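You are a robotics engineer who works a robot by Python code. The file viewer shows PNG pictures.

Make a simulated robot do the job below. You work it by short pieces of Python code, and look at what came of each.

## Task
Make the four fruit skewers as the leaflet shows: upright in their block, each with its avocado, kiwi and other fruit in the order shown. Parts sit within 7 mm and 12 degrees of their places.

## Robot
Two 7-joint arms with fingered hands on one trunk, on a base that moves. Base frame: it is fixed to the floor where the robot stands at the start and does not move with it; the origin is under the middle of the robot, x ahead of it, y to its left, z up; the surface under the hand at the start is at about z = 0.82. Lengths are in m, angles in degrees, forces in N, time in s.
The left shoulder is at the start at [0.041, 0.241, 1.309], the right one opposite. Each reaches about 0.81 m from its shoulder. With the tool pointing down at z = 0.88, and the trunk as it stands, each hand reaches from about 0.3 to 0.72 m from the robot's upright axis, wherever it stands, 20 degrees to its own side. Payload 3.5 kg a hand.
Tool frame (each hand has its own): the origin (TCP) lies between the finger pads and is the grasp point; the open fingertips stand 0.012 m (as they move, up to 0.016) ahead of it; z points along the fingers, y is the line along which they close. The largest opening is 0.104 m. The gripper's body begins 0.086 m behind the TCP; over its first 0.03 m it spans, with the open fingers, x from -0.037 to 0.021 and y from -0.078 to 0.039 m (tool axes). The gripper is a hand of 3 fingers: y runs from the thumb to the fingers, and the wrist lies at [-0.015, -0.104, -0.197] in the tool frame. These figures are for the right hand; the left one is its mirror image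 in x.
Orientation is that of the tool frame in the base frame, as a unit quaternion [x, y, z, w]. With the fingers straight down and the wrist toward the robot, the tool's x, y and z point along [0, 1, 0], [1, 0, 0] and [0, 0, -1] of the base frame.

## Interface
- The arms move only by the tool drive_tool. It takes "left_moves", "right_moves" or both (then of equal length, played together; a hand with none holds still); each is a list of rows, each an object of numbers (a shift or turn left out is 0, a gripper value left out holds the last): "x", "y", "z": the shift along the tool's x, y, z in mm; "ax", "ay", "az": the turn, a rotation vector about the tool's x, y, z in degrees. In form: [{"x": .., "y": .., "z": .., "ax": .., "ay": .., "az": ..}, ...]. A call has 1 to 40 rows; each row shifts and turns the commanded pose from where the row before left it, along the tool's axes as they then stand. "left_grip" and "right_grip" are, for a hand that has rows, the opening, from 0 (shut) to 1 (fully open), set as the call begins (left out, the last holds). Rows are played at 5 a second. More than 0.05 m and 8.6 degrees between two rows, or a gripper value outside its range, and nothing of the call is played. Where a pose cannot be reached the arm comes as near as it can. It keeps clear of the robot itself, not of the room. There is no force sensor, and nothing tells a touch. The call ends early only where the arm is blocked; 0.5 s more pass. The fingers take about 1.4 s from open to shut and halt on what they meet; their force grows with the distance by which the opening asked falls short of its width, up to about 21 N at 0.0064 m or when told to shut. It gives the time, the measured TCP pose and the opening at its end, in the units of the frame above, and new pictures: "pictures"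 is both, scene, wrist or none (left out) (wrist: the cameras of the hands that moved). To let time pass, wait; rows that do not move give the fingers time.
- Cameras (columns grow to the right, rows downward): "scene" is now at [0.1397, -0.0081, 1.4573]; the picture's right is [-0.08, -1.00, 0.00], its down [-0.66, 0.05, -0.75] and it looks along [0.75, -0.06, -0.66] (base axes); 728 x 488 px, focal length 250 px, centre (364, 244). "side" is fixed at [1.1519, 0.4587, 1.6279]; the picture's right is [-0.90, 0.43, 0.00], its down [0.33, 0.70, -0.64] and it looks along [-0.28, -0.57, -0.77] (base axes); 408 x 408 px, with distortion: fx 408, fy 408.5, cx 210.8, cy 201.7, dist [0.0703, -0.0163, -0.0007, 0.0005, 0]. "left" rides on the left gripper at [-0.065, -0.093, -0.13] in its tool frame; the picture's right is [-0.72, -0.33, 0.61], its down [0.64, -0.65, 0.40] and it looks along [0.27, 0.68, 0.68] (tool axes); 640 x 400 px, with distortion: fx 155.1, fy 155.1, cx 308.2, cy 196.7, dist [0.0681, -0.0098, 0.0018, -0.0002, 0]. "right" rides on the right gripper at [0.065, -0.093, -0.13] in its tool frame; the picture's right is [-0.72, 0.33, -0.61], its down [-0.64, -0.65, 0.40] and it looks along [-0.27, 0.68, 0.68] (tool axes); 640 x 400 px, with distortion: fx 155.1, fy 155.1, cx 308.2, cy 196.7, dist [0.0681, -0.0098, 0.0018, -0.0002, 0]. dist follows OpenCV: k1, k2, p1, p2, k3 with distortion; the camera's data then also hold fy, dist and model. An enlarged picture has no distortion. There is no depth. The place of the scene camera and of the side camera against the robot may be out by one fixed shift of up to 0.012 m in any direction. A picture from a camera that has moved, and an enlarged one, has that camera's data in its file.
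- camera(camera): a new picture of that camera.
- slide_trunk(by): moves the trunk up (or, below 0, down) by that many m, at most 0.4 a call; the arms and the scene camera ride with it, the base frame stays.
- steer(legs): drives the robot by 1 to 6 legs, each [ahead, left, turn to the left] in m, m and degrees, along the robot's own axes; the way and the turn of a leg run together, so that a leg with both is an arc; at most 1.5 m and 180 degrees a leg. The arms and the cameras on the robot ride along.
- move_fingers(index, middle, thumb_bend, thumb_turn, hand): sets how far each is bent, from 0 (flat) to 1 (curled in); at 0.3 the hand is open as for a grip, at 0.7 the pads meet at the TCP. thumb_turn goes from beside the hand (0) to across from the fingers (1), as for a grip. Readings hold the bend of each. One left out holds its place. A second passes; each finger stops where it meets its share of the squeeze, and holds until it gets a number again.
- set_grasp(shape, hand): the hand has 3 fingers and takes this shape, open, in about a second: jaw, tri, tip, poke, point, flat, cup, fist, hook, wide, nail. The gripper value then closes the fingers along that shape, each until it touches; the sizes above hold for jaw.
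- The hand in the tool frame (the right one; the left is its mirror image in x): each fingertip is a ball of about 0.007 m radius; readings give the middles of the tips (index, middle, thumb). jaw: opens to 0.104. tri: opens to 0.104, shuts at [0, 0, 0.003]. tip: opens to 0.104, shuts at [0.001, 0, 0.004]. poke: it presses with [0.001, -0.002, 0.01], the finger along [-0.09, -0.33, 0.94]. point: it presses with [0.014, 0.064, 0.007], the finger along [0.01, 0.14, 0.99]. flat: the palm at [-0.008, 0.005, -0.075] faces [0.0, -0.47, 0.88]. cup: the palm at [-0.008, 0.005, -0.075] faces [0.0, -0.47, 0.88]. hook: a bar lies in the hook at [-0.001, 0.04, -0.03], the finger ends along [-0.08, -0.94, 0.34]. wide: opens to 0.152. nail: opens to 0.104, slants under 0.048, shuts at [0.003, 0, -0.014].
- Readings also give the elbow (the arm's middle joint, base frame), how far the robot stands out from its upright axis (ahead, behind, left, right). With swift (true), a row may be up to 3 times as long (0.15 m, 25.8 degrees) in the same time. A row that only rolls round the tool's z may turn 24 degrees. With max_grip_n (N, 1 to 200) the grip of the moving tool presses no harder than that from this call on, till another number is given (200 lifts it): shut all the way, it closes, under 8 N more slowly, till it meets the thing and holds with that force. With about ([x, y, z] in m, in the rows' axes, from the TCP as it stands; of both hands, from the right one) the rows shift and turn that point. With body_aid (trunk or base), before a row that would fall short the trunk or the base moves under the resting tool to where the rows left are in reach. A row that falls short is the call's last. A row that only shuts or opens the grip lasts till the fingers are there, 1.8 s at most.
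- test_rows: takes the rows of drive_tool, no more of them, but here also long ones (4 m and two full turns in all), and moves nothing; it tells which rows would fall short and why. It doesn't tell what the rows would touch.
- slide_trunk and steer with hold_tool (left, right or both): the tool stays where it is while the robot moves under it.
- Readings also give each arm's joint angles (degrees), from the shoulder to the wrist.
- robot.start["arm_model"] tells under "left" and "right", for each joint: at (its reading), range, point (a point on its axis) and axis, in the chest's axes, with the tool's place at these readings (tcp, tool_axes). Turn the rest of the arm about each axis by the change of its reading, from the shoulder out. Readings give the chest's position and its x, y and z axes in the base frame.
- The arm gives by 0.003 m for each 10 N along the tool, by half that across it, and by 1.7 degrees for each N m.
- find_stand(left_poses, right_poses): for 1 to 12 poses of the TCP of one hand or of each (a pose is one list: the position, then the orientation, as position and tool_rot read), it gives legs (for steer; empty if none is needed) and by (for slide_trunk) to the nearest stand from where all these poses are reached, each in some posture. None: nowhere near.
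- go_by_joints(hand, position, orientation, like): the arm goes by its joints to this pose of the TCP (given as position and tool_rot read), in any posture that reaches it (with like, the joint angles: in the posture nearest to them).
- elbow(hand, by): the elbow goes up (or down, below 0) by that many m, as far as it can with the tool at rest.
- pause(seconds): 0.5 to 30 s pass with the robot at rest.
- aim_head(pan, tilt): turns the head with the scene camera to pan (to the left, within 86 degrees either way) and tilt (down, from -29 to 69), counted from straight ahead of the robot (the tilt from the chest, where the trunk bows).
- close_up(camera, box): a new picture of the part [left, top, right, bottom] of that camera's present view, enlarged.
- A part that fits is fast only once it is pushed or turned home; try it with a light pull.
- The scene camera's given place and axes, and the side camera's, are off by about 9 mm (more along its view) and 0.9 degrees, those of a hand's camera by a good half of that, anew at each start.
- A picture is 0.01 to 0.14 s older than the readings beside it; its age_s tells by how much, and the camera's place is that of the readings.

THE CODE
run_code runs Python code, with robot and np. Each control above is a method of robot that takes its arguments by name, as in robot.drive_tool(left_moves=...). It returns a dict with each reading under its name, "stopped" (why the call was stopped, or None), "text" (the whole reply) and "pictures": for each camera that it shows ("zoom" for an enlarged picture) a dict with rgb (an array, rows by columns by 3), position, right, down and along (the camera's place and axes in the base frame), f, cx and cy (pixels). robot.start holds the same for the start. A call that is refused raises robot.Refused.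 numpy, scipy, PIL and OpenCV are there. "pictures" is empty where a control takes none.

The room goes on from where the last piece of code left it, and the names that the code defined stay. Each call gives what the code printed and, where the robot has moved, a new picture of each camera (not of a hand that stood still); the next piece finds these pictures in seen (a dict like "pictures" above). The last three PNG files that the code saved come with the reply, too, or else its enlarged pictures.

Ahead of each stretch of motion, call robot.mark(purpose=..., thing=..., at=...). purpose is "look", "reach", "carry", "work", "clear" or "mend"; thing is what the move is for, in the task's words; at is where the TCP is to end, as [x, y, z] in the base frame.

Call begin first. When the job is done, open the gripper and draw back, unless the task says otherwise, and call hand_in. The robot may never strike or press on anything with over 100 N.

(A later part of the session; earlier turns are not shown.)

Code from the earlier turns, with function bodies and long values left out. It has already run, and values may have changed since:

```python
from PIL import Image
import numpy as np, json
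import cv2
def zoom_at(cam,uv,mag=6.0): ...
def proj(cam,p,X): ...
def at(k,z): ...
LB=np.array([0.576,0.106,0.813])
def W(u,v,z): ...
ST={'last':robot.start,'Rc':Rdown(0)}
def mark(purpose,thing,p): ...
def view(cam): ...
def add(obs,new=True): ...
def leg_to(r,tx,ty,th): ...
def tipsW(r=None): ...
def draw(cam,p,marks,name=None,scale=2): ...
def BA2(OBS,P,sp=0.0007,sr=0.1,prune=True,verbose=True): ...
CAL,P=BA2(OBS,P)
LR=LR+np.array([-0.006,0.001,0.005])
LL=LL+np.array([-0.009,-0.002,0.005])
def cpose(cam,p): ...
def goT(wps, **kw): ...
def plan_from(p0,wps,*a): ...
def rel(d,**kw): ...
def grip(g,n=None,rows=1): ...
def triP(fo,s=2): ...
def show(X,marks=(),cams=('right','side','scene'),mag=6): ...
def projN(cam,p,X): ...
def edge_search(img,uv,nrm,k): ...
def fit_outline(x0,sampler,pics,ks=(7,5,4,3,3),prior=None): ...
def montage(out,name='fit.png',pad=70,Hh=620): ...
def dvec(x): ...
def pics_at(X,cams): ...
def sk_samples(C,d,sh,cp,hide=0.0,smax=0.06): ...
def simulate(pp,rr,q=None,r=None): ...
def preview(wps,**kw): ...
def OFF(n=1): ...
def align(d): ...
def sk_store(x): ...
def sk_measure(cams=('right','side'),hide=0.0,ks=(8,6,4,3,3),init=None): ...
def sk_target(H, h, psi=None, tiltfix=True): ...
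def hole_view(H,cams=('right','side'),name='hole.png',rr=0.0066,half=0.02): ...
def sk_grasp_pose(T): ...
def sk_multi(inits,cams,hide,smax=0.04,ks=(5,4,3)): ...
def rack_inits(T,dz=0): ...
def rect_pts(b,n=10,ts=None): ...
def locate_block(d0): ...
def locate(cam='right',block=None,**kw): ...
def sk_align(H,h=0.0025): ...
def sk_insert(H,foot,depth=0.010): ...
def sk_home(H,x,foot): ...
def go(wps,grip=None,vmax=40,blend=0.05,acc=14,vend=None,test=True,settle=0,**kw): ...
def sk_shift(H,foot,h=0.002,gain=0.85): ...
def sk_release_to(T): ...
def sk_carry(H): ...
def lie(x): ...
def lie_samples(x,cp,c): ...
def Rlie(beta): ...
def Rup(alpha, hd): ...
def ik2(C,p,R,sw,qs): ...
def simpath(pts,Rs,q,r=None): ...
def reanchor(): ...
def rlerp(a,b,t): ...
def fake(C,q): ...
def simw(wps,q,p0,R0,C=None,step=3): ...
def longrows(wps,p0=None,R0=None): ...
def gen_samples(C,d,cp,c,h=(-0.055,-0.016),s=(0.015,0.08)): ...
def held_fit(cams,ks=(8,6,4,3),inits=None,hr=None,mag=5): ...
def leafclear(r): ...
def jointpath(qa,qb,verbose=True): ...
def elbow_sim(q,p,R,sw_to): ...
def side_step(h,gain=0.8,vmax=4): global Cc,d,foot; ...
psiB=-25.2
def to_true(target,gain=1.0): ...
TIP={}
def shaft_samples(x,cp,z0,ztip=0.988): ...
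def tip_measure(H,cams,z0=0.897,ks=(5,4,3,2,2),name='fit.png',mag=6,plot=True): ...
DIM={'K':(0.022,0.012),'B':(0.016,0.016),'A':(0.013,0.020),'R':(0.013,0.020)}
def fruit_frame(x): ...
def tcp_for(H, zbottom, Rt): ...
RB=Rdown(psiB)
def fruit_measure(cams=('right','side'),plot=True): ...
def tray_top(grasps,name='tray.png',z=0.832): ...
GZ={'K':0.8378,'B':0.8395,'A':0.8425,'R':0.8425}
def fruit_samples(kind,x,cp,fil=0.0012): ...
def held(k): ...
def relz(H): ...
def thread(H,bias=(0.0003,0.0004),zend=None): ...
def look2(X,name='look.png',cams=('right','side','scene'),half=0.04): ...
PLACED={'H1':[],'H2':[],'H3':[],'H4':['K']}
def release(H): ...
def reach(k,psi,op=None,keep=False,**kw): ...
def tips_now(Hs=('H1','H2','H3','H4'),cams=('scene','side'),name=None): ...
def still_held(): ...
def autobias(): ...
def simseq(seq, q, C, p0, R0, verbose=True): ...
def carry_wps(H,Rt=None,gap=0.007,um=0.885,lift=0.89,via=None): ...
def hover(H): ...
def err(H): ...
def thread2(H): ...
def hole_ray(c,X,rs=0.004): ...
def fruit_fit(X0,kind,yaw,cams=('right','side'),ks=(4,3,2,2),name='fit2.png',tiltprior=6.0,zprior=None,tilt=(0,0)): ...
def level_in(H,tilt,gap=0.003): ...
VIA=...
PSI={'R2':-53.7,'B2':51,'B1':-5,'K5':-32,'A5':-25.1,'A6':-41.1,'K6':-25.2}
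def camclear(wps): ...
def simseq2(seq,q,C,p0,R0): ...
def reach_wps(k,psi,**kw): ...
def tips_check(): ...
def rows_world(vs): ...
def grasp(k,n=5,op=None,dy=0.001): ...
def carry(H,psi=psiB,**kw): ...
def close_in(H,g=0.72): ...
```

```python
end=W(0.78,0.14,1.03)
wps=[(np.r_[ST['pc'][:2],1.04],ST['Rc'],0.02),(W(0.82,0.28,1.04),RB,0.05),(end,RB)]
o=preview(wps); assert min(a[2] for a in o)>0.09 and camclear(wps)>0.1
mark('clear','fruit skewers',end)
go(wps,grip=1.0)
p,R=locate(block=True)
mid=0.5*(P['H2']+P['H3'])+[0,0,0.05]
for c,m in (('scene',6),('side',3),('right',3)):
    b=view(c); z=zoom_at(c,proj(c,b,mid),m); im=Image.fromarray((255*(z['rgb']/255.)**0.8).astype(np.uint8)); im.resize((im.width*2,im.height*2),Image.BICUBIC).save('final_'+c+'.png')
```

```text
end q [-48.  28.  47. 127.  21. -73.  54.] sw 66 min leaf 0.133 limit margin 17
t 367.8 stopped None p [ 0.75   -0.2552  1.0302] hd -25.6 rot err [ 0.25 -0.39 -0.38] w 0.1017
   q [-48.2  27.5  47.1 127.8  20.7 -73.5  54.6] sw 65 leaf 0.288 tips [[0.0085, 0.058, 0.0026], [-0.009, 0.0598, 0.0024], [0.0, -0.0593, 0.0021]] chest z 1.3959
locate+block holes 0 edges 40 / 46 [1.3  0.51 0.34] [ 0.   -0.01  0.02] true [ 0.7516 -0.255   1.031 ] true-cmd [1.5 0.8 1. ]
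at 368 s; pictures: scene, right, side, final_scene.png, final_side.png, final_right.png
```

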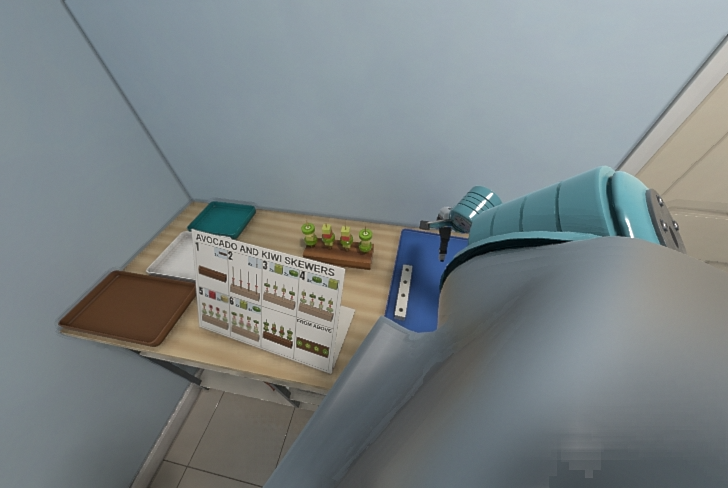

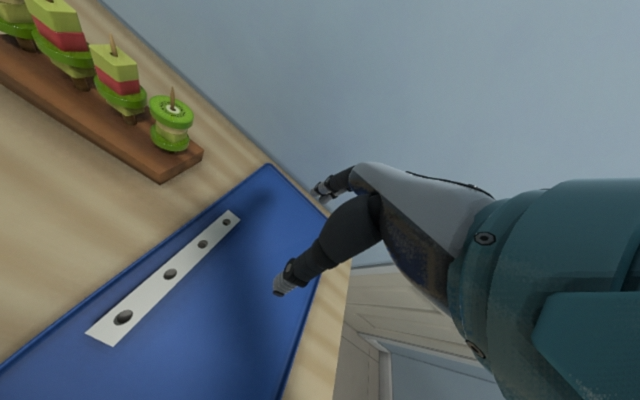

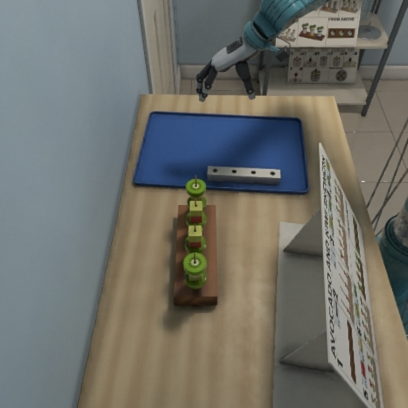

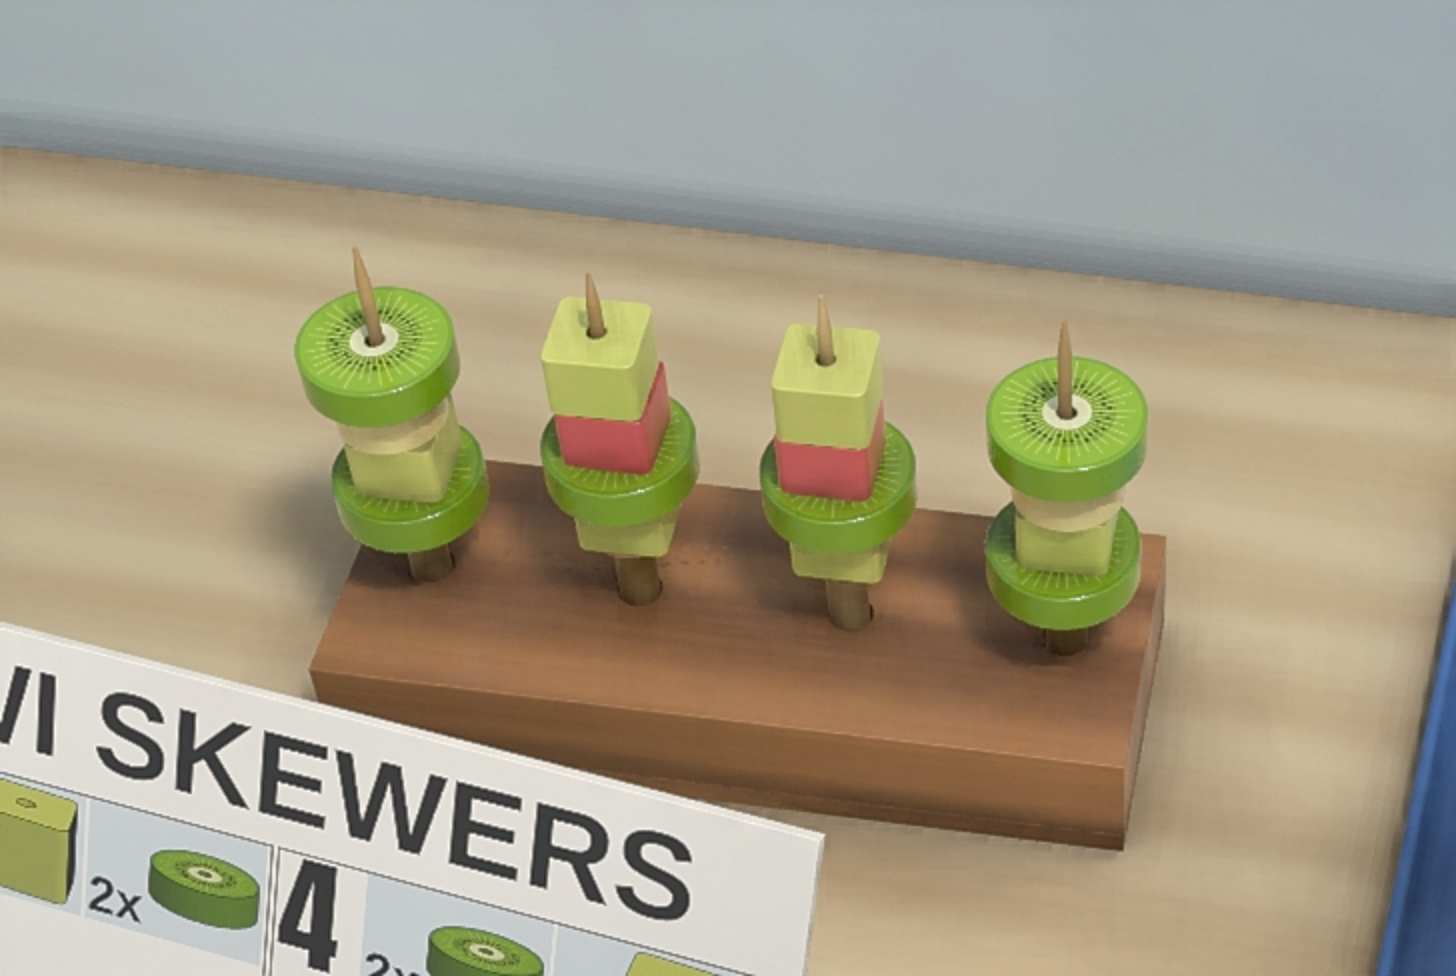

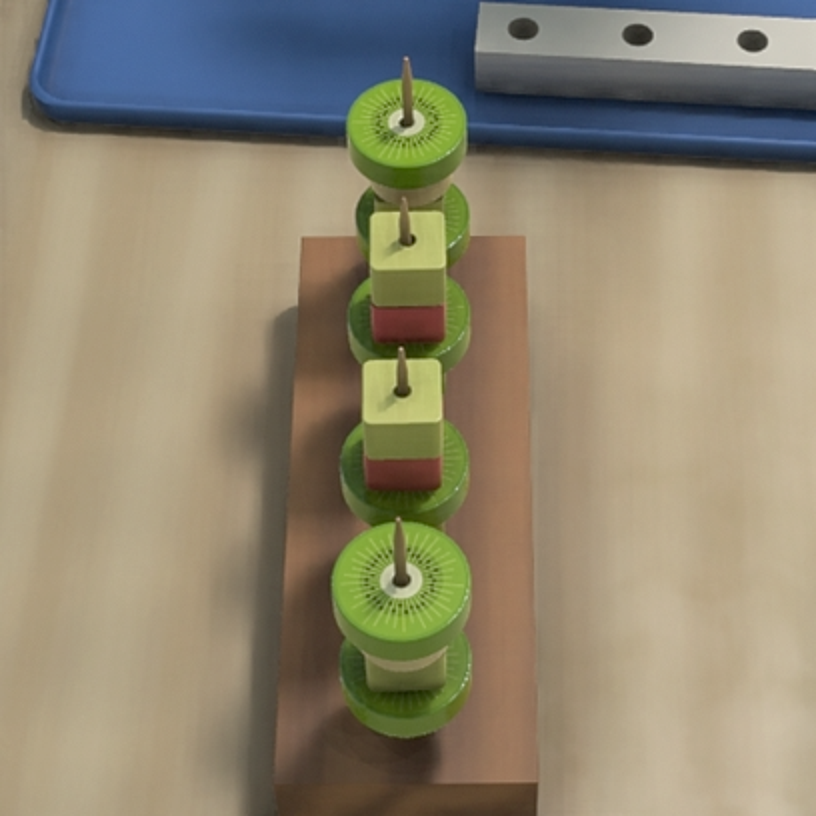

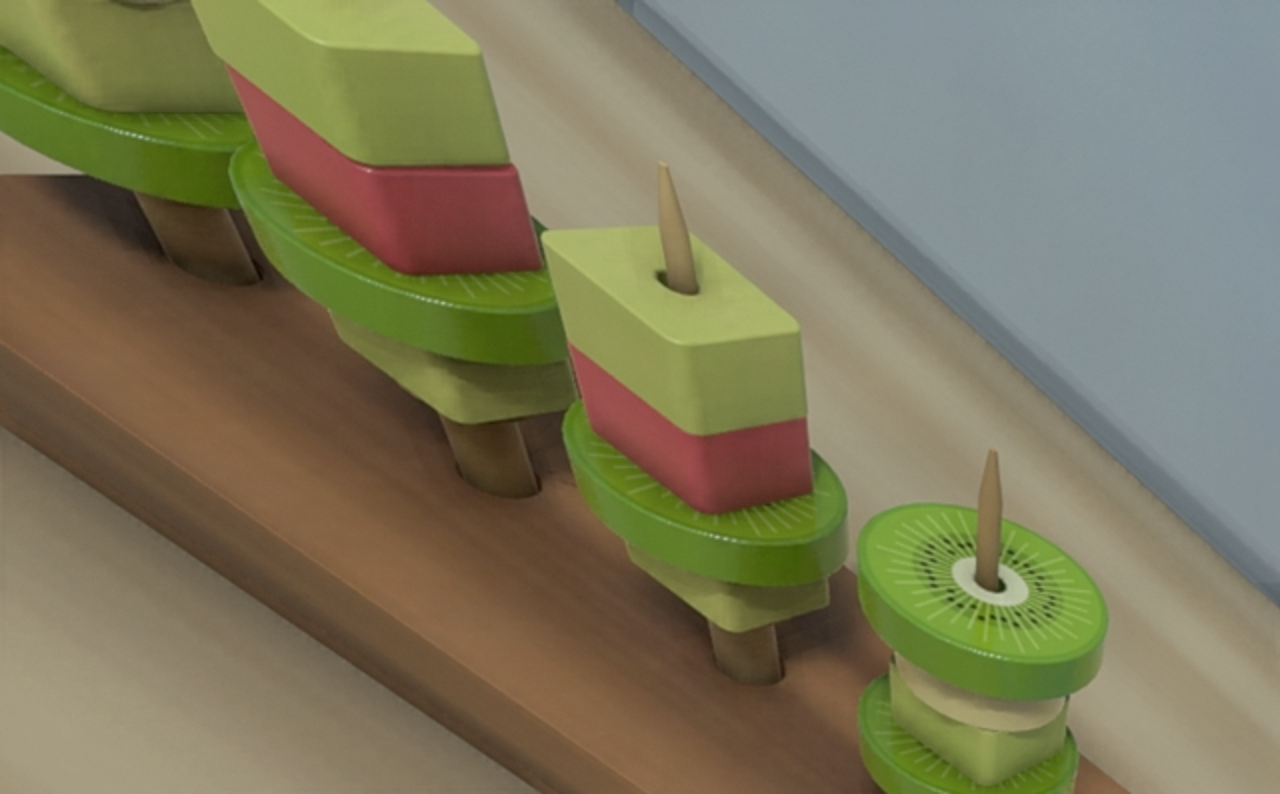

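```python
ims=[]
for c,m in (('scene',6),('right',2.6)):
    b=view(c); z=zoom_at(c,proj(c,b,mid),m); im=cv2.resize((255*(z['rgb']/255.)**0.8).astype(np.uint8),None,fx=2,fy=2,interpolation=cv2.INTER_CUBIC)
    for H in PLACED:
        z0=0.890
        for kind in PLACED[H]:
            r_,h=DIM[kind]
            if kind in 'AR':
                cs=[at(H,z0)+RB@np.array([a*r_,b_*r_,0]) for a,b_ in ((1,-1),(-1,-1),(-1,1))]
                q_=[tuple(int(v) for v in proj(c,z,X_)*2) for X_ in cs]
                cv2.line(im,q_[0],q_[1],(255,0,255),1); cv2.line(im,q_[1],q_[2],(255,0,255),1)
            z0+=h
        cv2.circle(im,tuple(int(v) for v in proj(c,z,at(H,0.988))*2),5,(0,255,255),1)
    Image.fromarray(im).save('chk_'+c+'.png')
b=view('side'); im=cv2.resize(b['rgb'].astype(np.uint8),None,fx=2,fy=2,interpolation=cv2.INTER_CUBIC)
for X_ in (LR,LL,LB): cv2.circle(im,tuple(int(v) for v in proj('side',b,X_)*2),5,(255,0,255),1)
Image.fromarray(im).save('chk_side.png'); print(PLACED)
```

```text
{'H1': ['K', 'A', 'B', 'K'], 'H2': ['A', 'K', 'R', 'A'], 'H3': ['A', 'K', 'R', 'A'], 'H4': ['K', 'A', 'B', 'K']}
at 368 s; pictures: chk_scene.png, chk_right.png, chk_side.png
```

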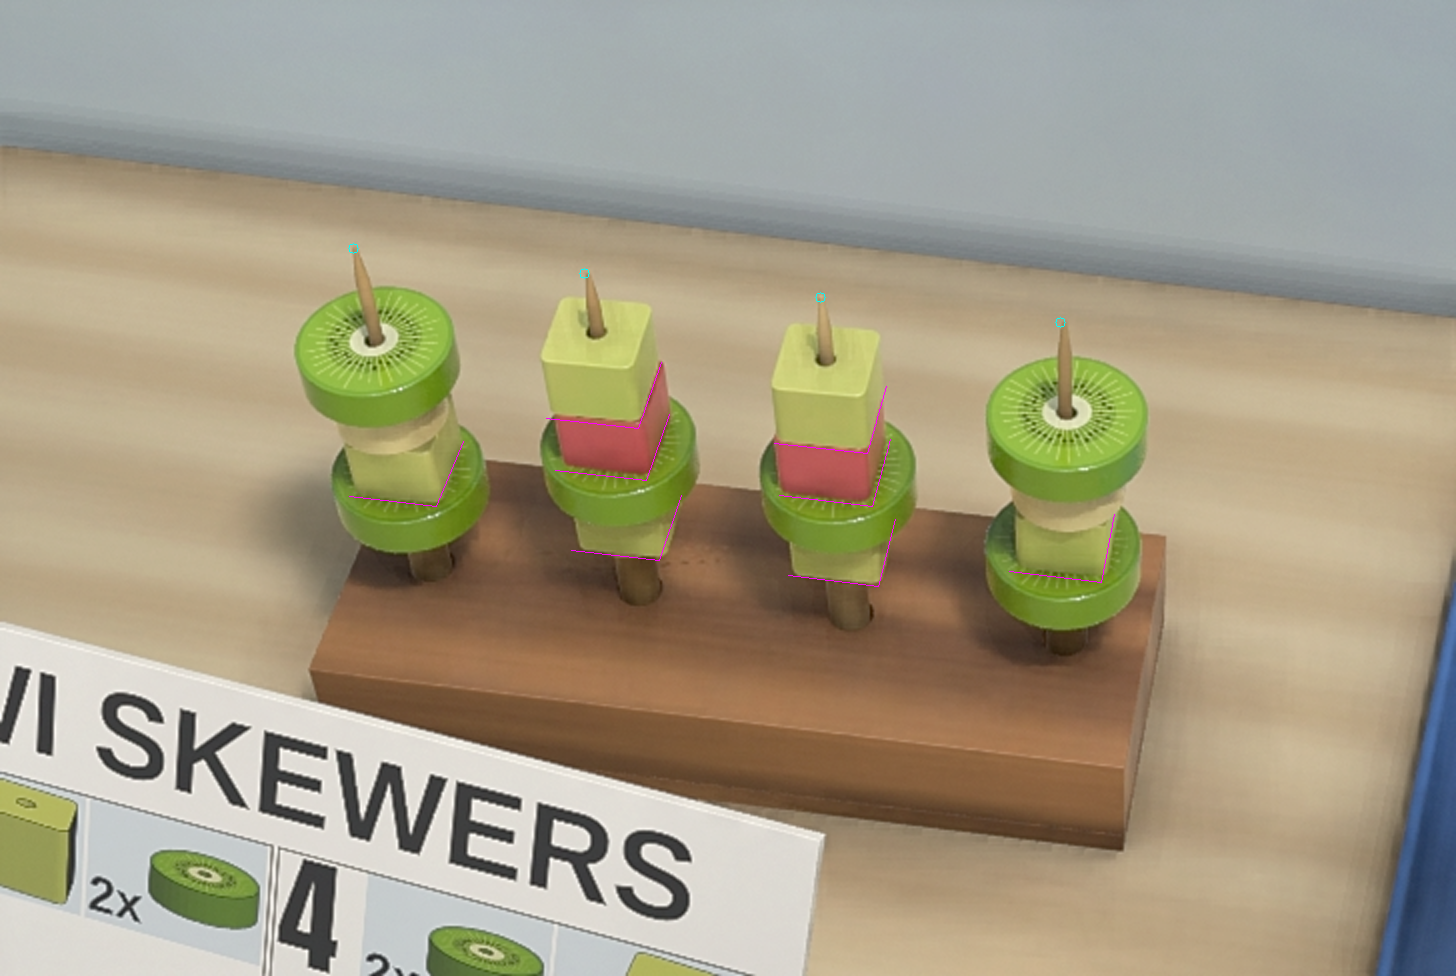

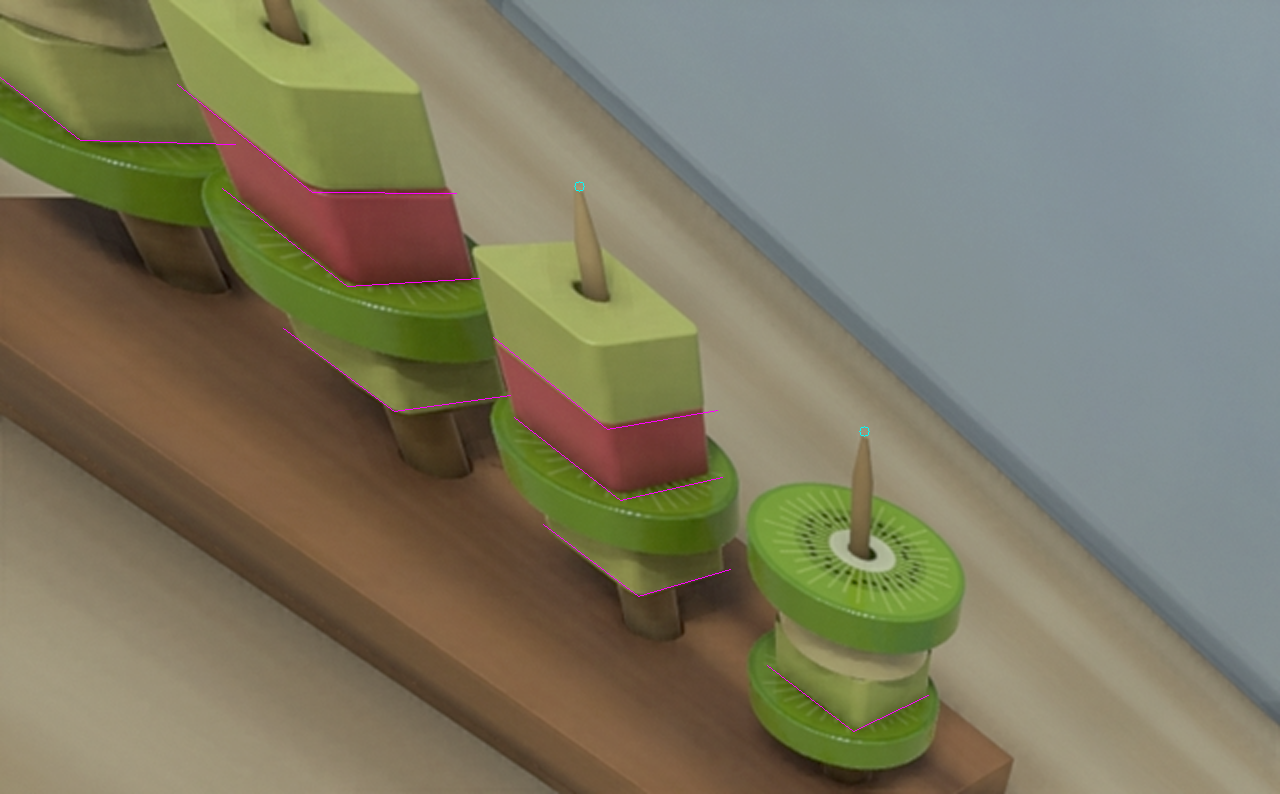

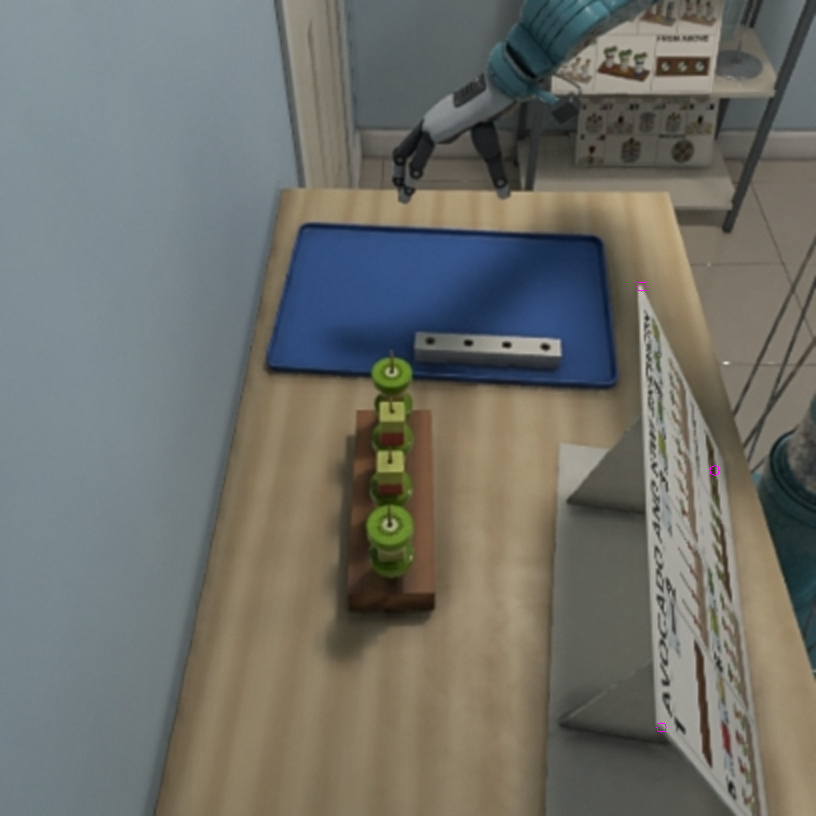

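Request:
hand_in()

```text
Handed in.
```

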